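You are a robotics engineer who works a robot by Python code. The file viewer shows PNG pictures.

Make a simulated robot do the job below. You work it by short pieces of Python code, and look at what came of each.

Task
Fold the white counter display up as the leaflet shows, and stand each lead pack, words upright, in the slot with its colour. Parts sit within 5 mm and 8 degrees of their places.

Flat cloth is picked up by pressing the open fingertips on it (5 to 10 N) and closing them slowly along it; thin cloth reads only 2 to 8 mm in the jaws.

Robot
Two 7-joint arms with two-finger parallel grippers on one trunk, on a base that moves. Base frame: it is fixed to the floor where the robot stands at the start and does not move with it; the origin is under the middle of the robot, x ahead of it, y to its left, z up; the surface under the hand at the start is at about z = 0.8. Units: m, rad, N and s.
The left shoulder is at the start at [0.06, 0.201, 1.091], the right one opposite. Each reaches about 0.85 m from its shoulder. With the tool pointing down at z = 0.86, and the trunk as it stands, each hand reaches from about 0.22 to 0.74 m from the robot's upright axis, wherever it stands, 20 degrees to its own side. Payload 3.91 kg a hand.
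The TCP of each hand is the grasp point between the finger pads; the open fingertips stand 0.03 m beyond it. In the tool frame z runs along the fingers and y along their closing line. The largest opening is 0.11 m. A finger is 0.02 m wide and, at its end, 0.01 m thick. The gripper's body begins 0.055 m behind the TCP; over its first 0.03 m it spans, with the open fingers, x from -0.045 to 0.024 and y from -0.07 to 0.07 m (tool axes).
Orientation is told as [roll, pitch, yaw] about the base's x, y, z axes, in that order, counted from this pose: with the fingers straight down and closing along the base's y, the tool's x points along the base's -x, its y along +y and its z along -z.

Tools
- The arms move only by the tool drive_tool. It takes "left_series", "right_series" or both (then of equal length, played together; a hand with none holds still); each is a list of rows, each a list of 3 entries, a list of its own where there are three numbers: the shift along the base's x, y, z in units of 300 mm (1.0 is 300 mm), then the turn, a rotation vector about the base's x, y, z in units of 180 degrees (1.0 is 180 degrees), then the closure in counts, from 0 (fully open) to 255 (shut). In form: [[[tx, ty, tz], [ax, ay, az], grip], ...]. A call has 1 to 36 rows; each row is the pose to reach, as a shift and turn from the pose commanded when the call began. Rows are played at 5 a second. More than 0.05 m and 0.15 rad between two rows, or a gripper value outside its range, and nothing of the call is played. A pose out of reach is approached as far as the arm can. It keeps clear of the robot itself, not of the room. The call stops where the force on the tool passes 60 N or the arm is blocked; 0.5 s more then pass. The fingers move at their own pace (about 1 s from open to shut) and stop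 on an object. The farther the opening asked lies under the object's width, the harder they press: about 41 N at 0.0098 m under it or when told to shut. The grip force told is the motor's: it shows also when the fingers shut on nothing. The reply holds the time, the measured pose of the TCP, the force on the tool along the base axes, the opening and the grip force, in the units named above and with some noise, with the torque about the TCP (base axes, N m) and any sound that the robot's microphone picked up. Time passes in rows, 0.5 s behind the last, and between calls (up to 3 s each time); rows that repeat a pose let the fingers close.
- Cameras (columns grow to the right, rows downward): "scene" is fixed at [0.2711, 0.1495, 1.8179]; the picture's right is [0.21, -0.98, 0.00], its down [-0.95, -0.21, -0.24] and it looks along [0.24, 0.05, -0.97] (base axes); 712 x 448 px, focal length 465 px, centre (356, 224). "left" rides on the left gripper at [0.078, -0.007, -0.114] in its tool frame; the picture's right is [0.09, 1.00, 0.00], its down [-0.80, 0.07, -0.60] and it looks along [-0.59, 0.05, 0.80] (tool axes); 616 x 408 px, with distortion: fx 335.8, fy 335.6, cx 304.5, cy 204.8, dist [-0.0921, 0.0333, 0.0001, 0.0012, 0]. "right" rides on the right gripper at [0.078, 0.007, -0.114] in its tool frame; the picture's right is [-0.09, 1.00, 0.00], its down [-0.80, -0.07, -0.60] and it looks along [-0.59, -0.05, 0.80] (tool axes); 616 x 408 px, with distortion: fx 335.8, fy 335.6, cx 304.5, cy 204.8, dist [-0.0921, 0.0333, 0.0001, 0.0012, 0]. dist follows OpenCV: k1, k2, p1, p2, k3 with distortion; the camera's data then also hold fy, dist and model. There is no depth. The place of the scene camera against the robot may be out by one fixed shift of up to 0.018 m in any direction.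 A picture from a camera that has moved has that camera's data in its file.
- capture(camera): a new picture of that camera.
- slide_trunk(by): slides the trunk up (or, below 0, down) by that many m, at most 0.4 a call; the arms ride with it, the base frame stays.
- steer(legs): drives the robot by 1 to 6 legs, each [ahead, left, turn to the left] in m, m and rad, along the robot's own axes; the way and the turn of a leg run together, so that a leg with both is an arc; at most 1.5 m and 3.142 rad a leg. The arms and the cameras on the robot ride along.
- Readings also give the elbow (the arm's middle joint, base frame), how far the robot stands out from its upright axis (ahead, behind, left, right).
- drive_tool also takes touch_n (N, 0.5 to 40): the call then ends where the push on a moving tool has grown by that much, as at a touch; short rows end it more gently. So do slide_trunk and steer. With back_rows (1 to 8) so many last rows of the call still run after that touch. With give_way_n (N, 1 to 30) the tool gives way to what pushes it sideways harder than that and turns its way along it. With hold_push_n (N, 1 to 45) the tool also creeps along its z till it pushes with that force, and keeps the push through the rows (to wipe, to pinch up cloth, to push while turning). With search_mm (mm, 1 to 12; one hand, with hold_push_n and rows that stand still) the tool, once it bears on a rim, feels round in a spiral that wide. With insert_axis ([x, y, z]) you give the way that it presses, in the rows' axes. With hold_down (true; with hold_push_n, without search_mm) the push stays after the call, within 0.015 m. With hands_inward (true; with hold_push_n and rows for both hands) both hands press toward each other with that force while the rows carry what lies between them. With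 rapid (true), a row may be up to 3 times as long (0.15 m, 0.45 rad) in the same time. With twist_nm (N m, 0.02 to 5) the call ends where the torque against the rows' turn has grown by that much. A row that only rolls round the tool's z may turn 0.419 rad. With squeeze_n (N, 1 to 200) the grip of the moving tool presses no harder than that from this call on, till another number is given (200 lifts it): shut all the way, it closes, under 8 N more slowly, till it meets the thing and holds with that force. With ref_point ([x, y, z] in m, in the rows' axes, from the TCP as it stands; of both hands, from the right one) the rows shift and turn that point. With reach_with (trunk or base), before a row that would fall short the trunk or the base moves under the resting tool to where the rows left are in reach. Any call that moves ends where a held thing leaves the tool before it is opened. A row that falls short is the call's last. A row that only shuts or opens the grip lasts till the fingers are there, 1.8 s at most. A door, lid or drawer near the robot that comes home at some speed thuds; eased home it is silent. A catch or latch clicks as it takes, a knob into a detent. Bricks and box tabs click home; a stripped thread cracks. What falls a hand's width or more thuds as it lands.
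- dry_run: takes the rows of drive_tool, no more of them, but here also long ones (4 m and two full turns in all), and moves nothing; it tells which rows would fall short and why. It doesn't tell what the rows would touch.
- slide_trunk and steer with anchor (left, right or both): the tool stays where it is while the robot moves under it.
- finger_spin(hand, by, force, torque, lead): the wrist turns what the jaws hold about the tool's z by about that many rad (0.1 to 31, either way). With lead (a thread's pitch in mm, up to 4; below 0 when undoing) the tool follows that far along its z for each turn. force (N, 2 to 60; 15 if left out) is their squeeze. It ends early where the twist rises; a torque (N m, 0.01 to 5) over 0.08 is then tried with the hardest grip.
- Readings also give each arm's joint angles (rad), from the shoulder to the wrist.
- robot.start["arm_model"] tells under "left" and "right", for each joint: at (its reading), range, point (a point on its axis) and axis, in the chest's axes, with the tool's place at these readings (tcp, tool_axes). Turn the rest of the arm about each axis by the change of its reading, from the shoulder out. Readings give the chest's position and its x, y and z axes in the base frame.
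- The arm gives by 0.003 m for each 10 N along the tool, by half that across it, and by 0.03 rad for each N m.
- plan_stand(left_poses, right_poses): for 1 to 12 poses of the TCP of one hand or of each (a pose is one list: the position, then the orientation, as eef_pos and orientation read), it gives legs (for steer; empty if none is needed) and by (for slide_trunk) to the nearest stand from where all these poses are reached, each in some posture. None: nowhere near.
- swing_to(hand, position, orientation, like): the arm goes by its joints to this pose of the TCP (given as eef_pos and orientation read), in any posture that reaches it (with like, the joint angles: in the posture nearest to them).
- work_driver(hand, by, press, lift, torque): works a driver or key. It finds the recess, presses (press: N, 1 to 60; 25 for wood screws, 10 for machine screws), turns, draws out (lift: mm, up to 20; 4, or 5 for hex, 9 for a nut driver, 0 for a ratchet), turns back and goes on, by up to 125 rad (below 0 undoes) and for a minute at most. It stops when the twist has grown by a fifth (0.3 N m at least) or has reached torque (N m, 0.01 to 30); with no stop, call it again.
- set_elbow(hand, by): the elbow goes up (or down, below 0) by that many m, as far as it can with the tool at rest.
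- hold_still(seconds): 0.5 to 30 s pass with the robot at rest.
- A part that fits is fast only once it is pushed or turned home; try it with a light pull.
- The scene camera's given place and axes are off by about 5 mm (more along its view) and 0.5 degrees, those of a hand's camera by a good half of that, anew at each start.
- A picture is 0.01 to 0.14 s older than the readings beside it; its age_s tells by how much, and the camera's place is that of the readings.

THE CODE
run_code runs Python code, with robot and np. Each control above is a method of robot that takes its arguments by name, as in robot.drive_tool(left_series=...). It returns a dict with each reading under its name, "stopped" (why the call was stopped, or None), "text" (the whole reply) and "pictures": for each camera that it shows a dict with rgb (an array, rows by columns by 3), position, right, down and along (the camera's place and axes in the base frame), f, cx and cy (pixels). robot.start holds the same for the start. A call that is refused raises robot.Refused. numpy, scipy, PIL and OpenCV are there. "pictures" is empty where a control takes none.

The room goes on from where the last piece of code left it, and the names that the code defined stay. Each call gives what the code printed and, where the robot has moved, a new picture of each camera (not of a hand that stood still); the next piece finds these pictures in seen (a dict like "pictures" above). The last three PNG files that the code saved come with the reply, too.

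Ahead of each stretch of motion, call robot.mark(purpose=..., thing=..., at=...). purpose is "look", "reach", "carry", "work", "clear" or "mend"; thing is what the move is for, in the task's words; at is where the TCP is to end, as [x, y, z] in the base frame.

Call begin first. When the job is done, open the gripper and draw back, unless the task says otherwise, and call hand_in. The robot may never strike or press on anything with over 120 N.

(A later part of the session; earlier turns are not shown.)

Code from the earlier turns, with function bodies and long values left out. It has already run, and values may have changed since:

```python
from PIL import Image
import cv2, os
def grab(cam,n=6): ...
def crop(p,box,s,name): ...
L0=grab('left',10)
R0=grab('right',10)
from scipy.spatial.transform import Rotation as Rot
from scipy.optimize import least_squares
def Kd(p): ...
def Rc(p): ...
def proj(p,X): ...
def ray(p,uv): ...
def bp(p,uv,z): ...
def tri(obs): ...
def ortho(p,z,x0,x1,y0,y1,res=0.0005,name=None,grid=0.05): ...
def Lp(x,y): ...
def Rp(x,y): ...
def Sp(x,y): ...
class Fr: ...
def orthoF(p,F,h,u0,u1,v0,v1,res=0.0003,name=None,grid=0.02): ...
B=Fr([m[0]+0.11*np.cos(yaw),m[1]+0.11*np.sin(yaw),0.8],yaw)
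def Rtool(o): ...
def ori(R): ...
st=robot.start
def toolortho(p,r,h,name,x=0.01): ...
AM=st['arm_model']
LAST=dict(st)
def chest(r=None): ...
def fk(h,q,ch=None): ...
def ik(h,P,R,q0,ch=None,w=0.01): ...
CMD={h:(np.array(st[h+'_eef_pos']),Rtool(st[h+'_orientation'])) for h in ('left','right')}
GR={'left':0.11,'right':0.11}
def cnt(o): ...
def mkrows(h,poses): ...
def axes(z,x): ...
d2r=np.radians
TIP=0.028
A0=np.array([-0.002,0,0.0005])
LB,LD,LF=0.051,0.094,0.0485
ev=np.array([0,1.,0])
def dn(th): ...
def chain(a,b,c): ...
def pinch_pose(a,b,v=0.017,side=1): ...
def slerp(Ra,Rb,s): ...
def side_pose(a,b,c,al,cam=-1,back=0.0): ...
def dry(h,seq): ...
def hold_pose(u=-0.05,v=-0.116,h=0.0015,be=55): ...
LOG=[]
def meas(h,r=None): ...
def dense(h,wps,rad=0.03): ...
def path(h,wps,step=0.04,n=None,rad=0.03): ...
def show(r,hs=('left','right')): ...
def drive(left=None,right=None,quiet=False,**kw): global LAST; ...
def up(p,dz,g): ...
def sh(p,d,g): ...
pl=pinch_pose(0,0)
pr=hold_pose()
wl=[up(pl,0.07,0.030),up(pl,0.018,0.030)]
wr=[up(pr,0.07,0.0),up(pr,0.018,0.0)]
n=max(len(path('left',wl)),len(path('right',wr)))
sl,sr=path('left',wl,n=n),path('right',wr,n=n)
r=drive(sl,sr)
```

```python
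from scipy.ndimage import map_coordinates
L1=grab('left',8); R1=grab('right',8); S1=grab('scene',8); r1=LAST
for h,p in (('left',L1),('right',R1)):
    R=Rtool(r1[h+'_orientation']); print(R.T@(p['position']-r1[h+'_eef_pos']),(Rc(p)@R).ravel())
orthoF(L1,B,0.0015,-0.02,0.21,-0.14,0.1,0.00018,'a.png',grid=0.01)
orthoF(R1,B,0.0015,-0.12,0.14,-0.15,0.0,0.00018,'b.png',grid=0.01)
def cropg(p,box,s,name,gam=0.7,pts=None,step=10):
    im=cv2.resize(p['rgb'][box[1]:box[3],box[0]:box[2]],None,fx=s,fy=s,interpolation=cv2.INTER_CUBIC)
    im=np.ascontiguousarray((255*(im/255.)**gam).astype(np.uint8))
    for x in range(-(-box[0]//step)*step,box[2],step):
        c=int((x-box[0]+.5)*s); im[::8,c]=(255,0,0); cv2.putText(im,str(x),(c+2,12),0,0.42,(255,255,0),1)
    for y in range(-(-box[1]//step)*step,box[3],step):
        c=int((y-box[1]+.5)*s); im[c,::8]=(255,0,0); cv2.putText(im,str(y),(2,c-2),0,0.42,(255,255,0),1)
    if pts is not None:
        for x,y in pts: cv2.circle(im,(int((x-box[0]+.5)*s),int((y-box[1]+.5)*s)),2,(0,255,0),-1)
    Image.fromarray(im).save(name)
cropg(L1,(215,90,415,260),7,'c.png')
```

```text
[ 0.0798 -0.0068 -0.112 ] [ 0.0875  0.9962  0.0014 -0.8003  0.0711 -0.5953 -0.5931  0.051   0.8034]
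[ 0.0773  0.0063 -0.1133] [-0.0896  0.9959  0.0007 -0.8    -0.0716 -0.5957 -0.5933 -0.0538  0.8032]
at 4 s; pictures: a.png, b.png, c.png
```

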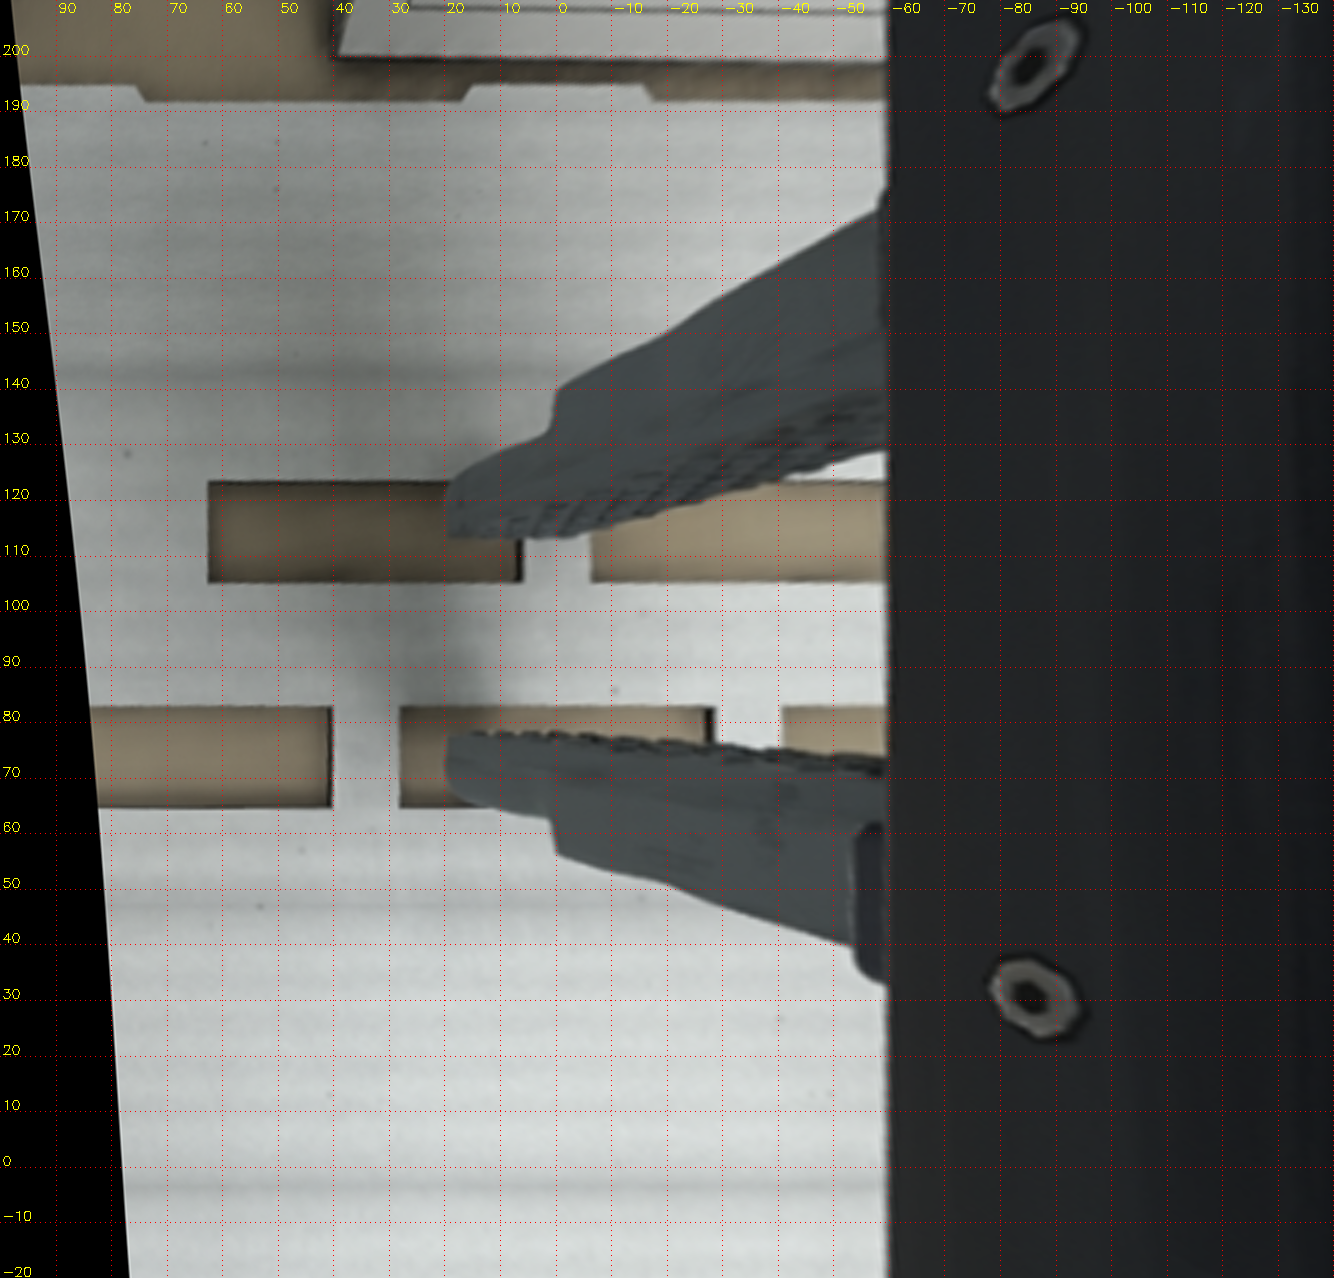

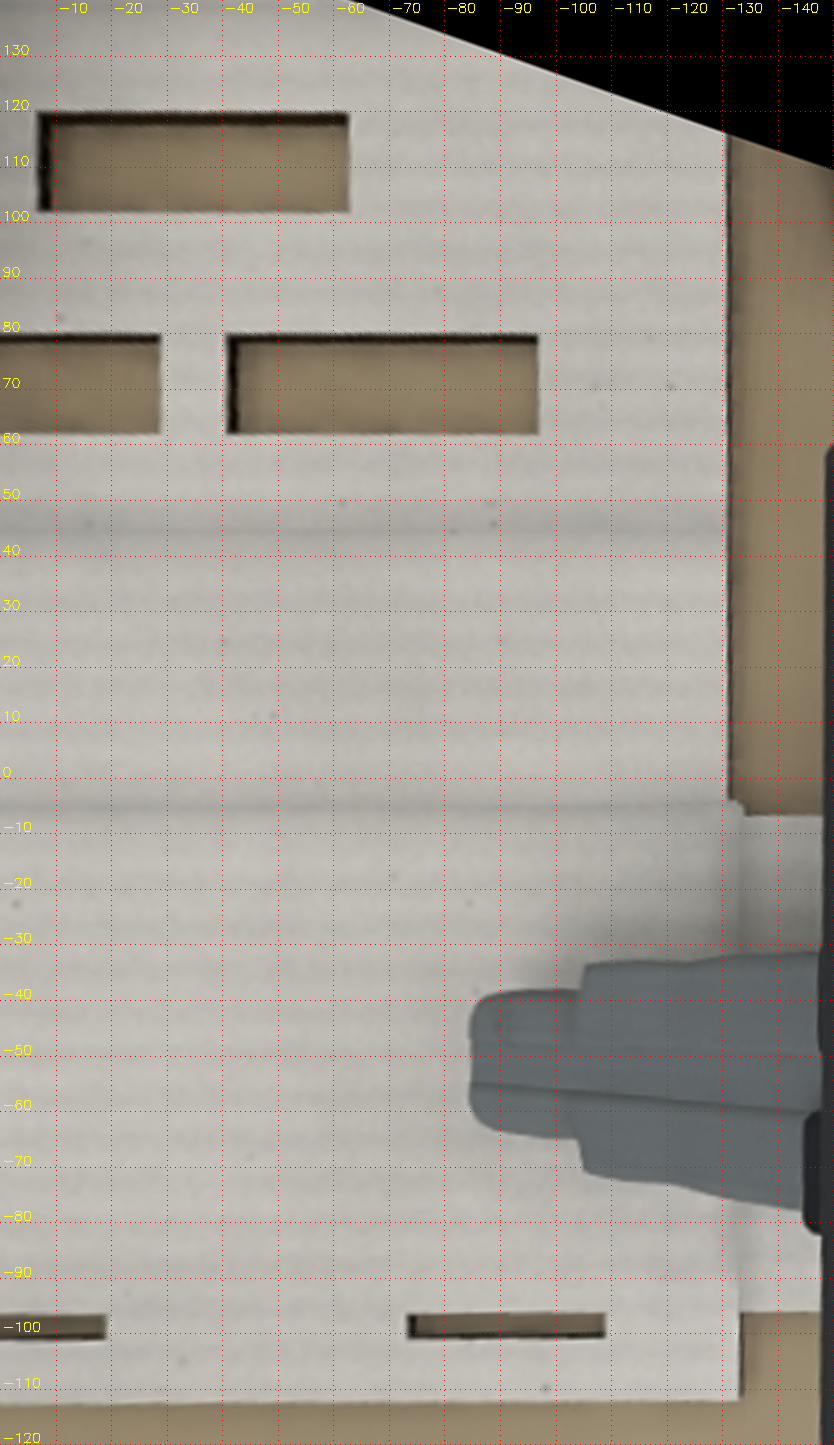

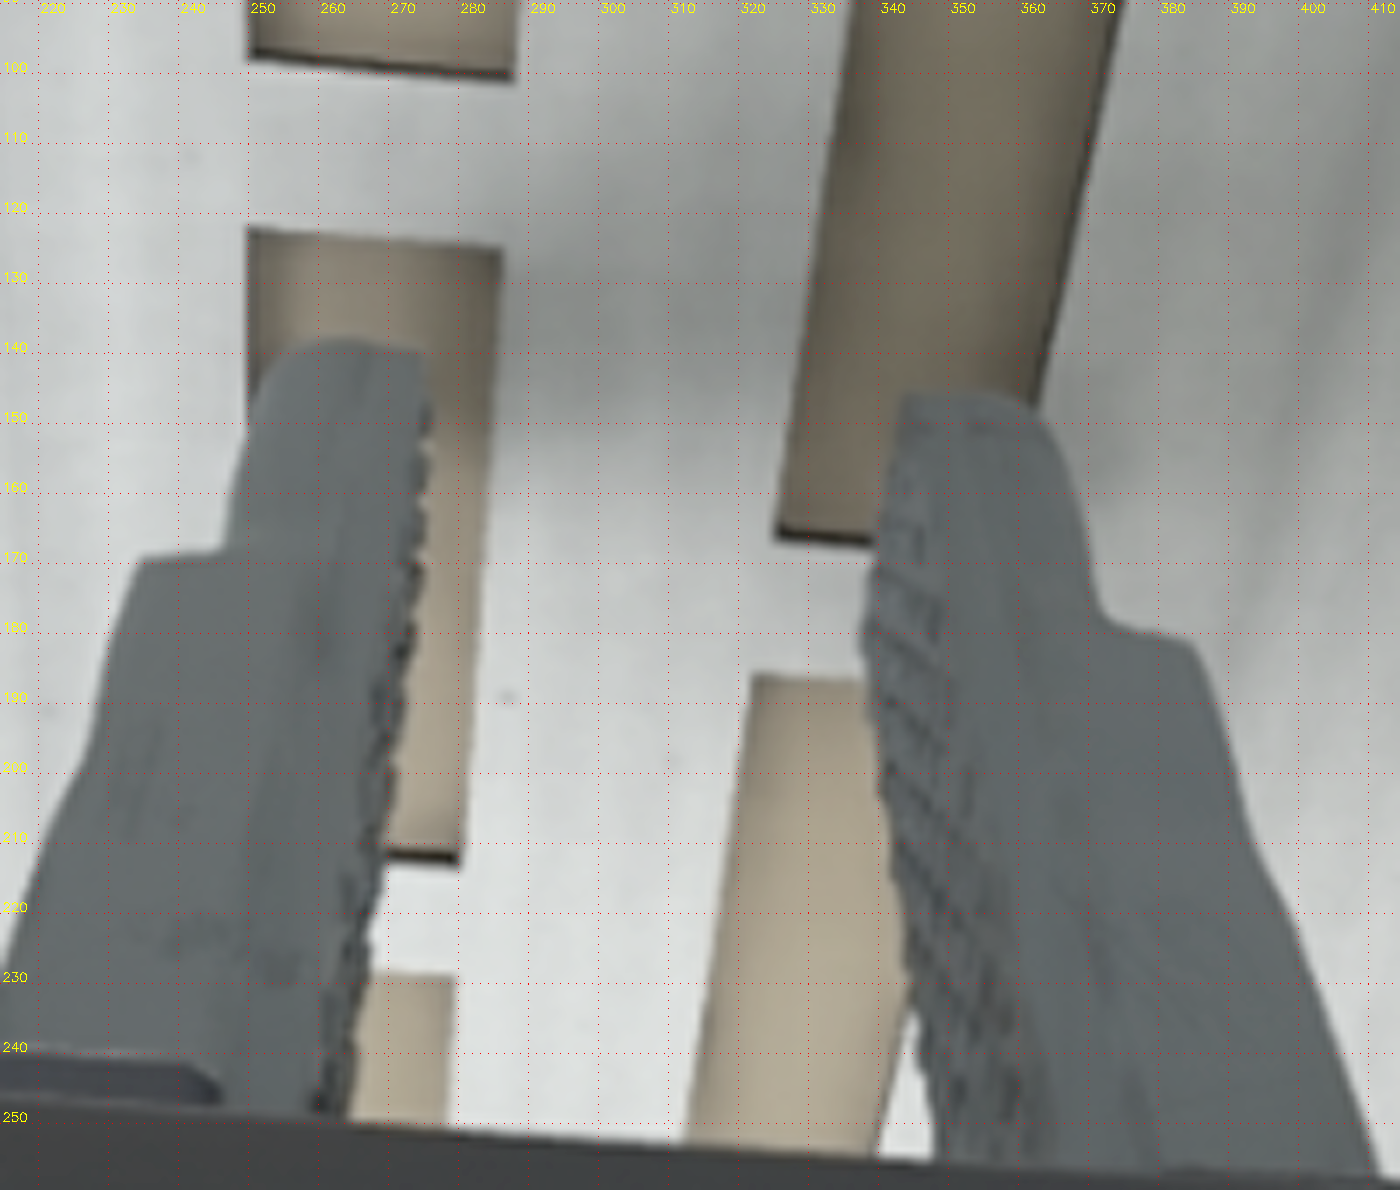

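```python
def mount(h):
    s=1 if h=='left' else -1
    Rz=Rot.from_euler('z',-s*d2r(5.06)).as_matrix(); t=d2r(36.55)
    M=np.array([[0,1,0],[-np.cos(t),0,-np.sin(t)],[-np.sin(t),0,np.cos(t)]])@Rz.T
    return np.array([0.078,-s*0.0069,-0.1137]),M
def toolof(h,p):
    c,M=mount(h); R=Rot.from_matrix(Rc(p).T@M).as_matrix(); return p['position']-R@c,R
def true(h): return toolof(h,robot.capture(camera=h)['pictures'][h])
for h,p0,p in (('left',L0,L1),('right',R0,R1)):
    t,R=toolof(h,p0); print(h,'start',t,ori(R),st[h+'_eef_pos'])
    t,R=toolof(h,p); print(h,B.l(t),B.l(CMD[h][0]),Rot.from_matrix(R@CMD[h][1].T).as_rotvec()@B.R)
def toolpt(h,p,uv,y):
    t,R=toolof(h,p); c=R.T@(p['position']-t); d=R.T@ray(p,uv)[0]; return c,d
for p,a,b,o in ((L1,(275,140),(343.5,146),0.03),(L0,Lp(637,454),(427,153),0.11)):
    c,da=toolpt('left',p,a,0); c,db=toolpt('left',p,b,0)
    da/=da[2]; db/=db[2]; s=o/(db[1]-da[1]); print(c+da*s,c+db*s)
c,d=toolpt('left',L1,(337.5,181),0); print(c+d/d[2]*(0.029+0.1137))
print(r1['pictures'].keys())
crop(S1,(330,170,560,310),6,'a.png')
crop(S1,(230,100,400,230),7,'b.png')
```

```text
left start [0.3683 0.3464 1.0654] [-0.0011  0.0018 -0.0013] [0.3669, 0.3466, 1.0646]
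left [0.0931 0.0182 0.0459] [0.0948 0.017  0.0455] [-0.0019  0.0024  0.0044]
right start [0.4453 0.0286 1.0878] [-0.0001  0.0025  0.0002] [0.4443, 0.028, 1.0878]
right [-0.0492 -0.132   0.0454] [-0.05   -0.1332  0.0438] [-0.0021  0.0004 -0.0018]
[ 0.0134 -0.014   0.0194] [0.0132 0.016  0.0194]
[ 0.0109 -0.0534  0.0254] [0.0105 0.0566 0.0254]
[-0.0111  0.0177  0.029 ]
dict_keys([])
at 4 s; pictures: a.png, b.png
```

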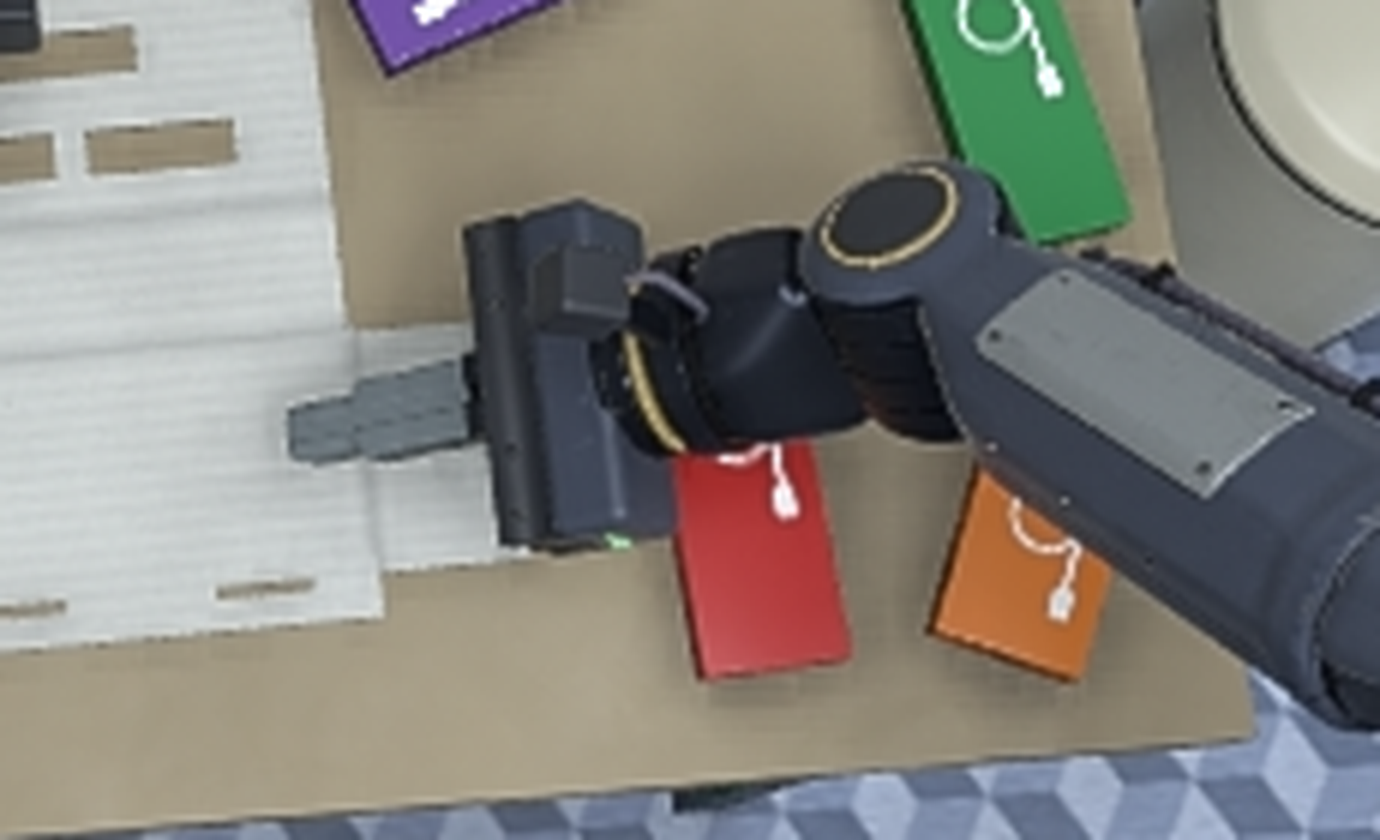

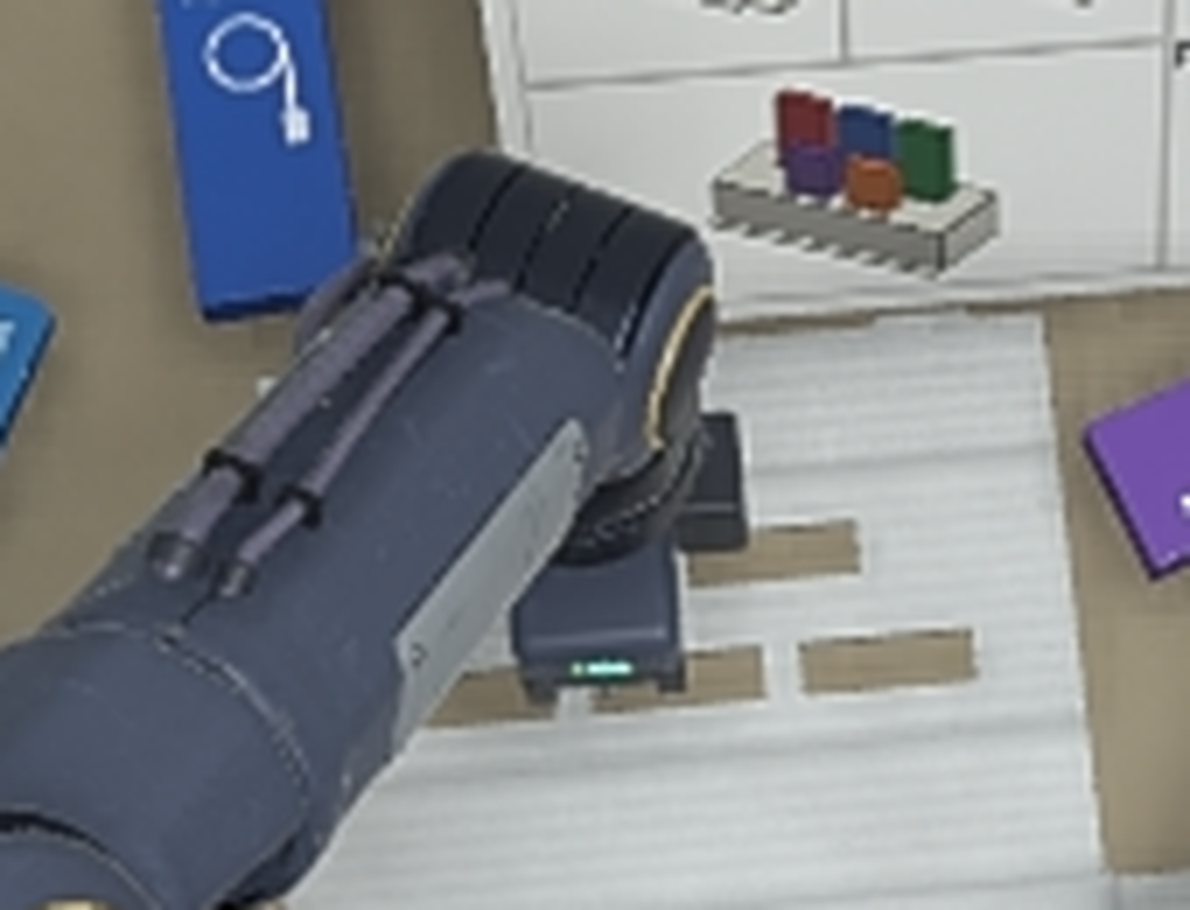

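```python
def lin(h,p,n):
    a=(CMD[h][0],CMD[h][1],GR[h])
    return [(a[0]+s*(p[0]-a[0]),slerp(a[1],p[1],s),a[2]+s*(p[2]-a[2])) for s in np.arange(1,n+1)/n]
def tru():
    for h in ('left','right'):
        t,R=true(h); print('  true',h,(B.l(t)*1000).round(1),'cmd',(B.l(CMD[h][0])*1000).round(1),(Rot.from_matrix(R@CMD[h][1].T).as_rotvec()@B.R).round(3))
tl=sh(CMD['left'],[0,-0.0017,-0.011],0.03); tr=sh(CMD['right'],[0,0,-0.026],0.0)
robot.mark(purpose='reach',thing='counter display: floor panel, to hold it down',at=list(map(float,pr[0])))
r=drive(lin('left',tl,5),lin('right',tr,14),touch_n=4); print(r['text'][:400]); tru()
```

```text
t 6.9 stopped: stopped in row 12 (right hand): the force on the tool changed by as much as was asked; the commanded pose now lies on the row's line, as far along as the tool got {"left joints allow a turn about the tool's z of": [2.094, -4.887], "right joints allow a turn about the tool's z of": [2.269, -4.887], 'stopped in row 12 (right hand)': "the force on the tool changed by as much as was asked; the commanded pose now lies on the row's line, as far along as the tool got"}
  left tcpB [92.7 15.1 37.2] err [0. 0. 0.] rot [0. 0. 0.] F [ 0.8 -0.5 -0.1] T [ 0.019 -0.006  0.01 ] open 0.03 g 0.1 q [ 0.27  1.    0.14  1.26 -0.6   0.9  -1.09]
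  right tcpB [ -51.6 -132.8   29.8] err [0. 0. 0.] rot [0. 0. 0.] F [-0.2 -0.4  0.6] T [0.037 0.02  0.02 ] open 0.0 g 31.5 q [-0.13  1.31  0.1   1.32  0.73  0.83  0.9 ]
time_s: 6.9
left_eef_pos: [0.5774, 0.2933, 0.8372]
left_orientation: [-0.001, -0.005, -1.267]
left_contact_force: [0.9, -0.2, -0.1]
left_torque: [0.02, 0.0, 0.01]
left_opening: 0.03
left_grasp_force: 0.1
left_joint angles: [0.274, 0.998, 0.138, 1.262, -0.595, 0.902, -1.093]
left_elbow: [0.3315, 0.3359, 1.2372]
right_eef_pos: [0.483, 0.1095, 0.8298]
right_orientation: [0.0, 0.958, -1.272]
right_con
  true left [93.3 15.5 37. ] cmd [92.7 15.1 37.2] [ 0.005  0.001 -0.002]
  true right [ -51.4 -133.1   27.9] cmd [ -51.6 -132.8   29.8] [ 0.     0.001 -0.001]
at 7 s; pictures: scene, right, left
```

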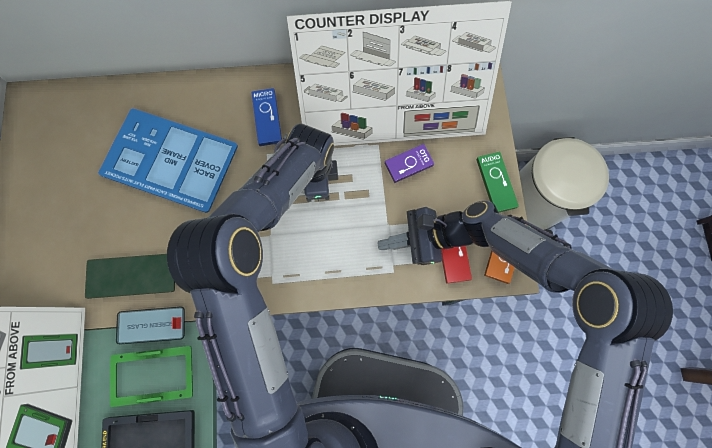

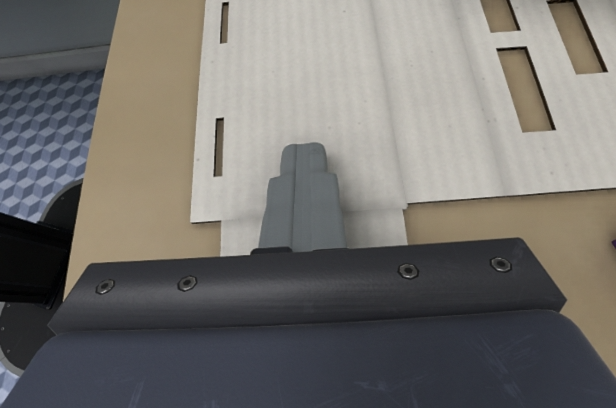

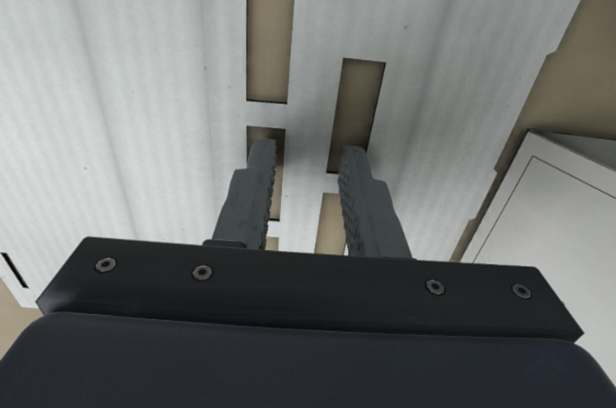

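```python
def drive(left=None,right=None,quiet=False,**kw):
    global LAST
    S={h:s for h,s in (('left',left),('right',right)) if s}
    n=max(len(s) for s in S.values())
    S={h:list(s)+[s[-1]]*(n-len(s)) for h,s in S.items()}
    for i in range(0,n,36):
        r=robot.drive_tool(**{h+'_series':mkrows(h,s[i:i+36]) for h,s in S.items()},**kw)
        LAST=r; LOG.append(r)
        for h,s in S.items():
            e=s[i:i+36][-1]; GR[h]=e[2]
            CMD[h]=true(h) if (r['stopped'] or 'hold_push_n' in kw or 'give_way_n' in kw) else (np.array(e[0]),e[1])
        if r['stopped']: break
    if not quiet: show(r)
    return r
def show(r,hs=('left','right')):
    print('t',r.get('time_s'),'stopped:',r['stopped'],{k:v for k,v in r.items() if k not in st and k!='pictures' and 'allow a turn' not in k and not k.startswith('stopped')})
    for h in hs:
        p,R=true(h)
        print(' ',h,'tcpB',(B.l(p)*1000).round(1),'err',((p-CMD[h][0])@B.R*1000).round(1),'rot',(Rot.from_matrix(R@CMD[h][1].T).as_rotvec()@B.R).round(3),'F',(np.array(r[h+'_contact_force'])@B.R).round(1),'T',(np.array(r[h+'_torque'])@B.R).round(3),'open',r[h+'_opening'],'g',r[h+'_grasp_force'],'q',np.round(r[h+'_joint angles'],2))
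for h in CMD: CMD[h]=true(h)
L2=grab('left',4)
orthoF(L2,B,0.0015,0.05,0.14,-0.04,0.07,0.0001,'a.png',grid=0.01)
robot.mark(purpose='work',thing='counter display: hold its floor panel down',at=list(map(float,CMD['right'][0])))
drive(right=lin('right',up(CMD['right'],-0.004,0),2))
tl=(B.w([0.0931,0.0163,0.022]),pl[1],0.03)
robot.mark(purpose='reach',thing='counter display: strip between the deck slots',at=list(map(float,B.w([0.0931,0.0163,0.028]))))
drive(left=lin('left',tl,10),touch_n=3)
L3=grab('left',4); cropg(L3,(215,90,415,260),7,'b.png')
orthoF(L3,B,0.0015,0.05,0.14,-0.04,0.07,0.0001,'c.png',grid=0.01);
```

```text
t 7.4 stopped: None {}
  left tcpB [93.  15.5 37.1] err [-0.3  0.   0.2] rot [ 0. -0. -0.] F [0.2 0.  0.2] T [ 0.019 -0.006  0.02 ] open 0.03 g 0.1 q [ 0.27  1.    0.14  1.26 -0.6   0.9  -1.09]
  right tcpB [ -52.3 -133.1   27.8] err [-0.9  0.   3.8] rot [ 0.006 -0.004 -0.001] F [ 0.6  0.6 10.1] T [0.132 0.022 0.01 ] open 0.0 g 32.3 q [-0.13  1.32  0.1   1.32  0.73  0.83  0.89]
t 8.9 stopped: stopped in row 5 (left hand): the force on the tool changed by as much as was asked; the commanded pose now lies on the row's line, as far along as the tool got {}
  left tcpB [92.9 16.8 32.4] err [0. 0. 0.] rot [0. 0. 0.] F [0.5 0.3 0.2] T [-0.049 -0.058  0.   ] open 0.03 g 0.0 q [ 0.28  1.    0.14  1.26 -0.6   0.89 -1.09]
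  right tcpB [ -51.2 -131.6   28.6] err [0.1 1.6 4.6] rot [ 0.009 -0.001 -0.003] F [-0.4 -0.5  0.7] T [ 0.01  -0.035  0.01 ] open 0.0 g 31.4 q [-0.13  1.32  0.1   1.32  0.73  0.83  0.89]
at 9 s; pictures: scene, left, a.png, b.png, c.png
```

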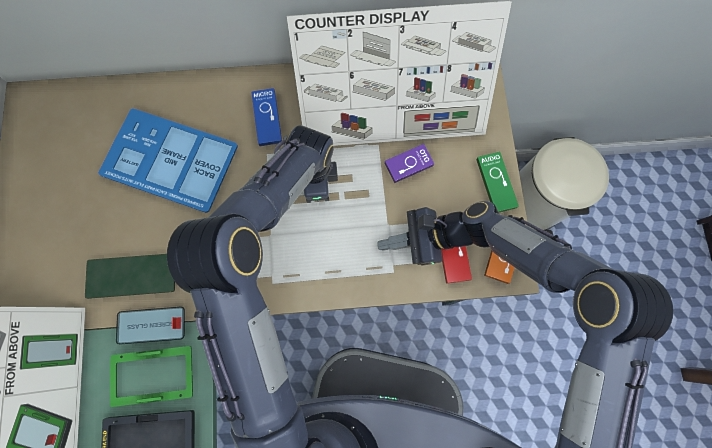

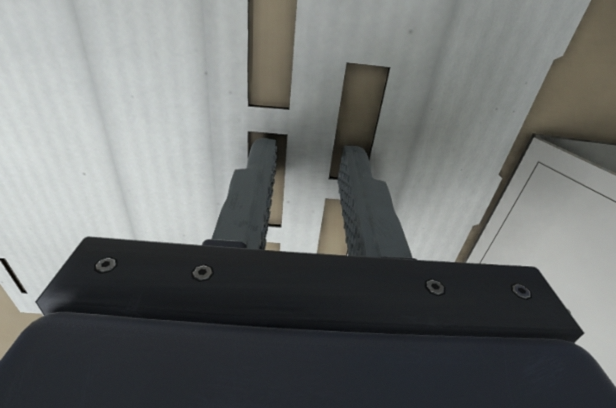

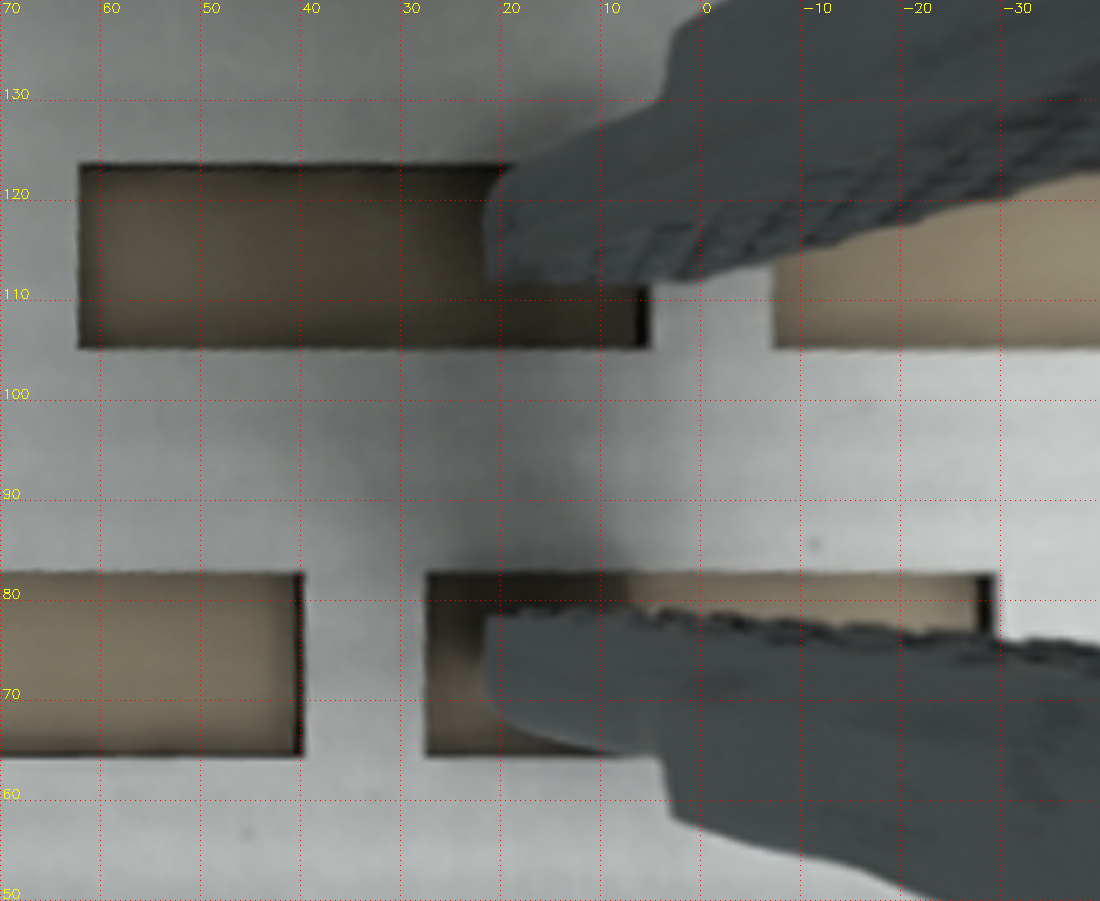

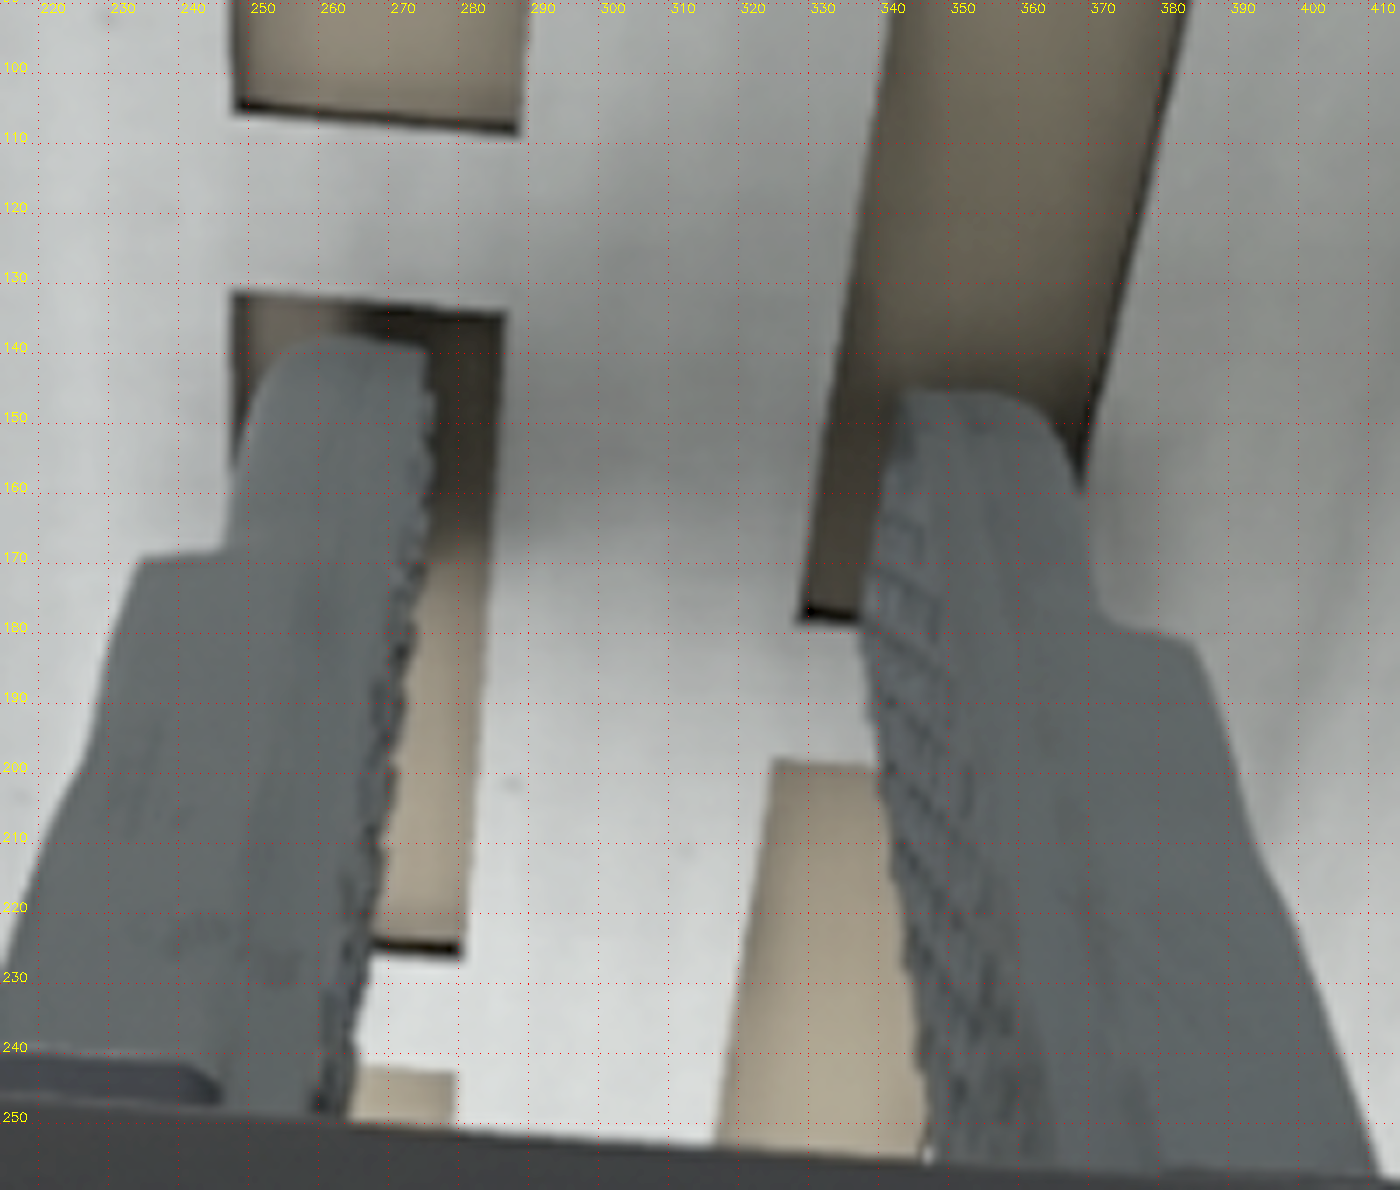

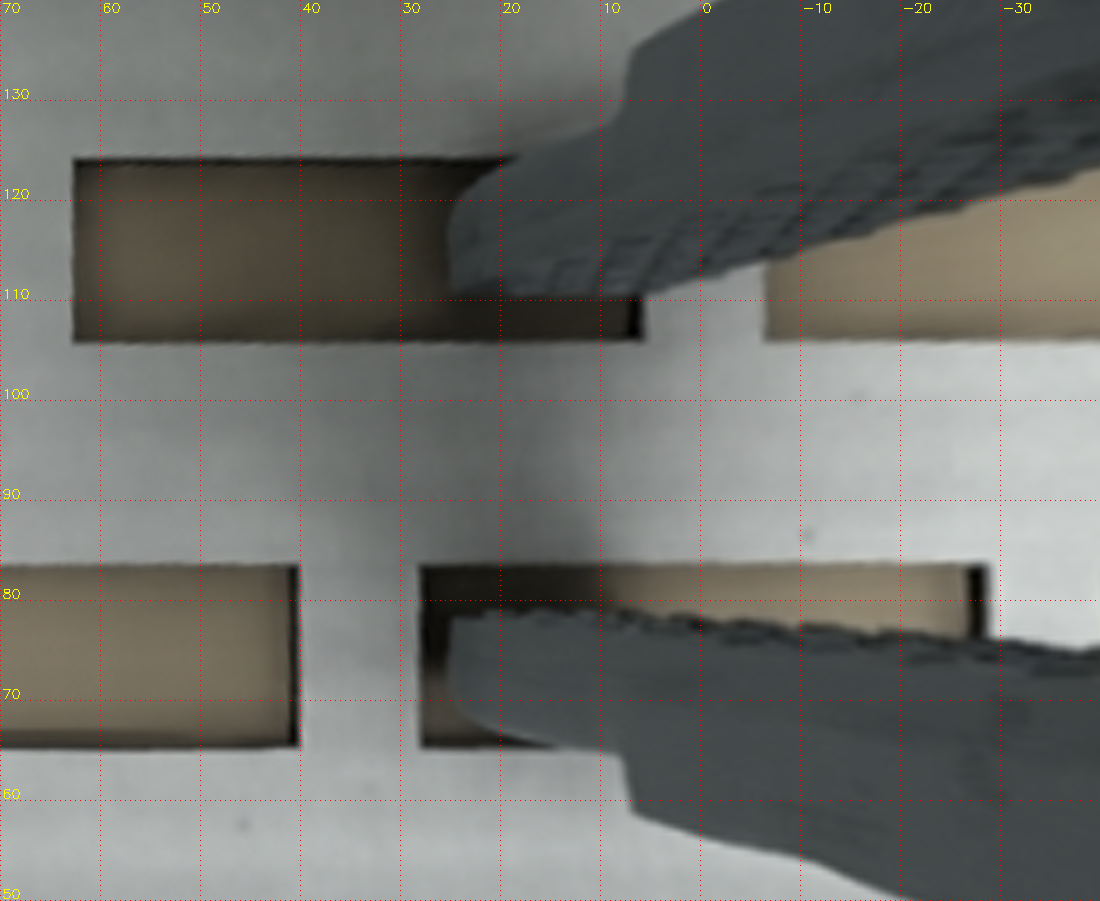

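```python
def drive(left=None,right=None,quiet=False,**kw):
    global LAST
    S={h:s for h,s in (('left',left),('right',right)) if s}
    n=max(len(s) for s in S.values())
    S={h:list(s)+[s[-1]]*(n-len(s)) for h,s in S.items()}
    for i in range(0,n,36):
        r=robot.drive_tool(**{h+'_series':mkrows(h,s[i:i+36]) for h,s in S.items()},**kw)
        LAST=r; LOG.append(r)
        for h,s in S.items():
            e=s[i:i+36][-1]; GR[h]=e[2]
            CMD[h]=true(h) if ('hold_push_n' in kw or 'give_way_n' in kw) else (np.array(e[0]),e[1])
        if r['stopped']:
            for h in CMD: CMD[h]=true(h)
            break
    if not quiet: show(r)
    return r
CMD['right']=true('right')
Rz=lambda a: Rot.from_euler('z',d2r(a)).as_matrix()
c=CMD['left']
rows=[(sh(c,[0,0.0008,-0.0015*i],0)[0],Rz(3)@c[1],0.03) for i in range(0,6)]
drive(left=rows,touch_n=4)
L3=grab('left',4); cropg(L3,(215,90,415,260),7,'b.png')
orthoF(L3,B,0.0015,0.05,0.14,-0.04,0.07,0.0001,'c.png',grid=0.01);
```

```text
t 10.6 stopped: stopped in row 6 (left hand): the force on the tool changed by as much as was asked; the commanded pose now lies on the row's line, as far along as the tool got {}
  left tcpB [94.1 15.6 29.9] err [0. 0. 0.] rot [0. 0. 0.] F [0.  0.8 0. ] T [ 0.016 -0.015  0.   ] open 0.03 g 0.4 q [ 0.27  1.01  0.13  1.25 -0.58  0.89 -1.05]
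  right tcpB [ -51.2 -131.5   28.6] err [0. 0. 0.] rot [0. 0. 0.] F [-0.2 -0.3  1.4] T [0.015 0.016 0.01 ] open 0.0 g 31.6 q [-0.13  1.32  0.1   1.32  0.73  0.83  0.89]
at 11 s; pictures: scene, left, b.png, c.png
```

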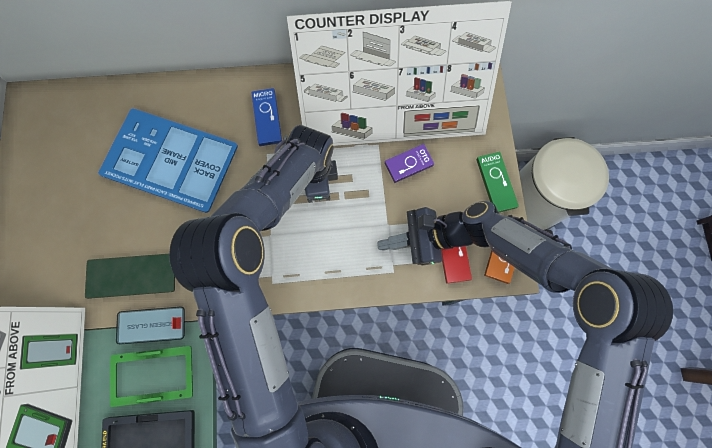

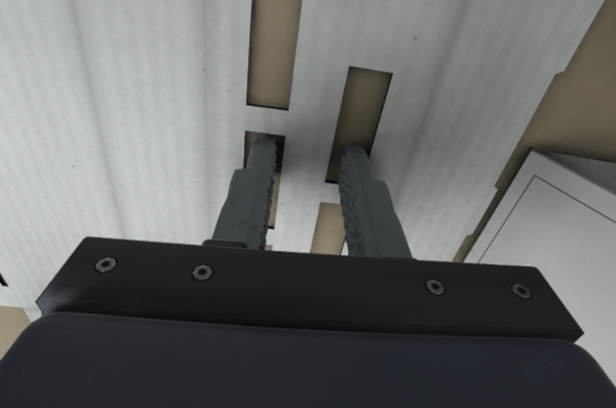

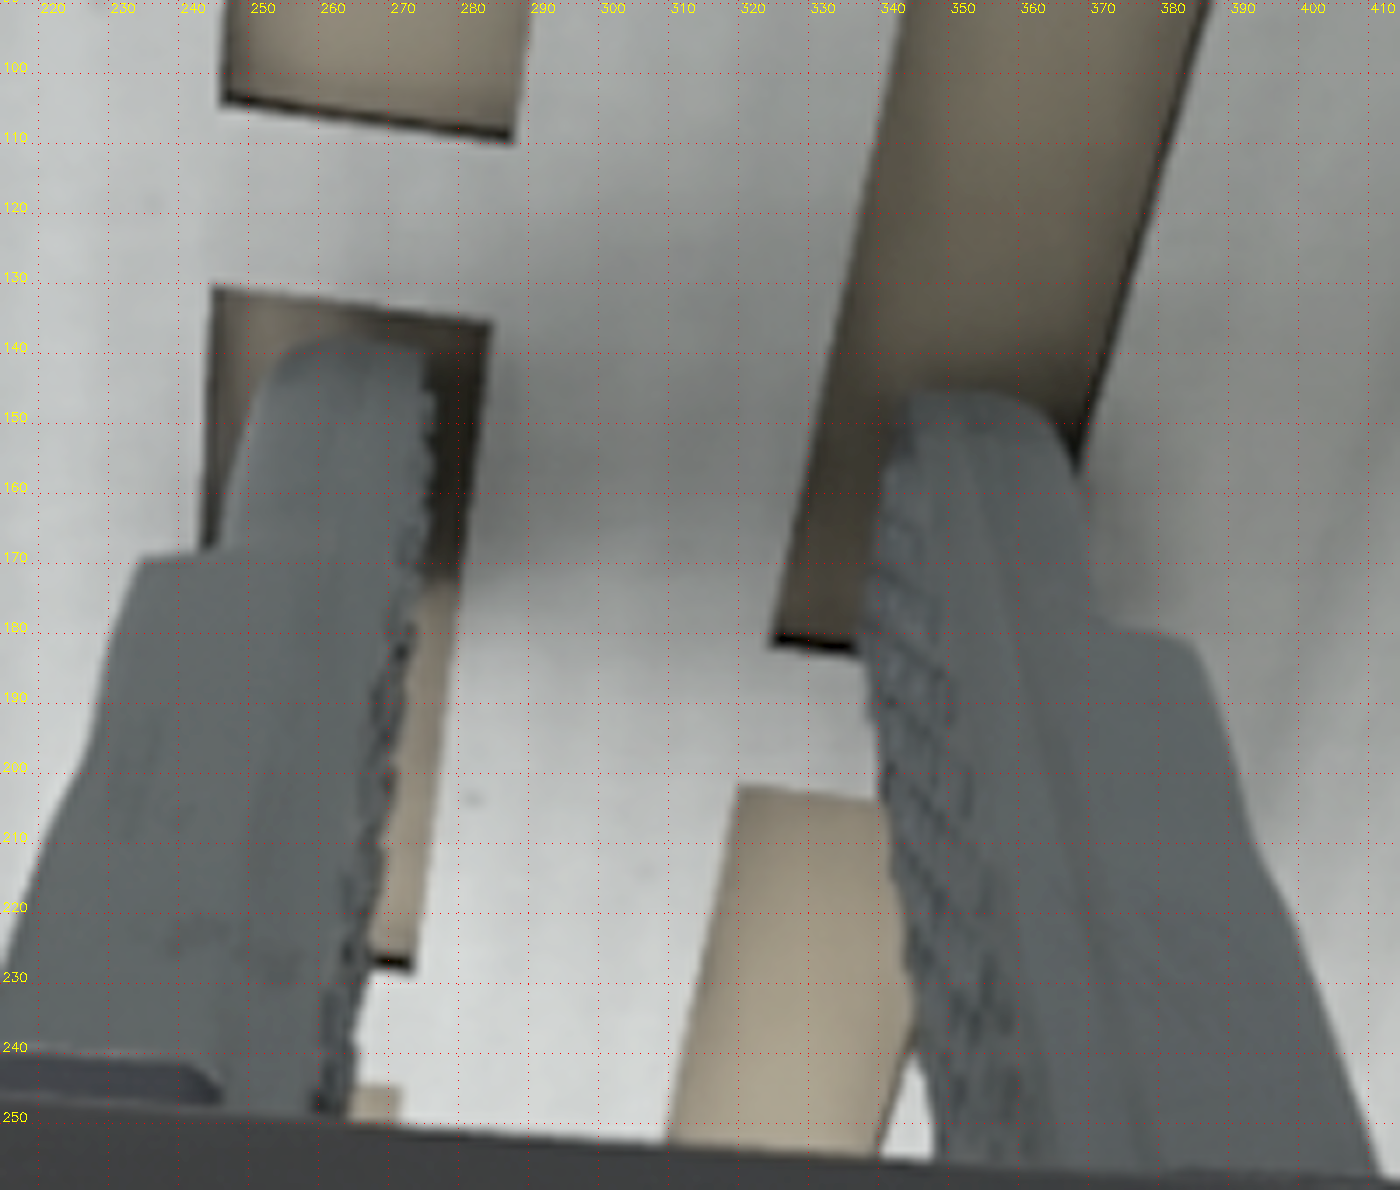

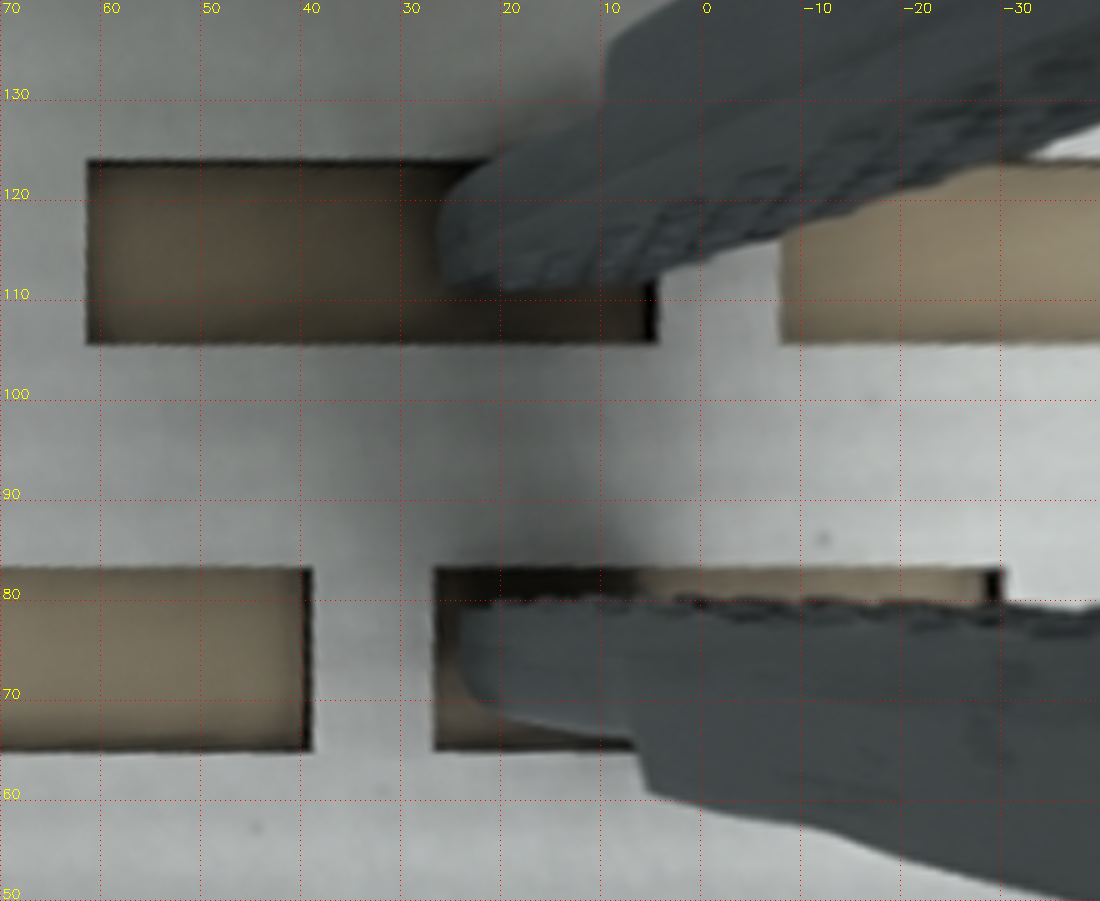

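```python
c=CMD['left']
t=(sh(c,[-0.0005,0,-0.002],0)[0],Rz(-2.7)@c[1])
drive(left=[(t[0],t[1],0.03)]+[(t[0],t[1],0.008)]*2,squeeze_n=14)
drive(right=lin('right',up(CMD['right'],-0.006,0),2))
L3=grab('left',4); cropg(L3,(215,90,415,260),7,'b.png')
```

```text
t 12.2 stopped: None {'left_mean force': [-1.52, 1.01, 5.45], 'right_mean force': [0.11, 0.09, 0.3]}
  left tcpB [92.4 14.8 30.3] err [-1.2 -0.7  2.4] rot [ 0.005 -0.002  0.001] F [-1.4  0.2  4.5] T [0.003 0.01  0.05 ] open 0.0207 g 12.4 q [ 0.27  1.01  0.13  1.26 -0.6   0.89 -1.08]
  right tcpB [ -51.4 -131.6   28.6] err [-0.2 -0.1 -0. ] rot [-0. -0.  0.] F [-0.1 -0.5 -0.2] T [-0.003 -0.01  -0.02 ] open 0.0 g 32.3 q [-0.13  1.32  0.1   1.32  0.73  0.83  0.89]
t 13.1 stopped: None {}
  left tcpB [92.5 14.8 30.3] err [-1.2 -0.7  2.4] rot [ 0.005 -0.002  0.001] F [0.2 0.4 5.2] T [0.003 0.01  0.01 ] open 0.0206 g 12.4 q [ 0.27  1.01  0.13  1.26 -0.6   0.89 -1.08]
  right tcpB [ -49.5 -131.6   29.1] err [ 1.7 -0.1  6.5] rot [ 0.01  -0.003  0.002] F [-0.6  0.6 10.7] T [ 0.196 -0.008  0.   ] open 0.0 g 32.1 q [-0.12  1.32  0.11  1.31  0.73  0.83  0.89]
at 13 s; pictures: scene, left, b.png
```

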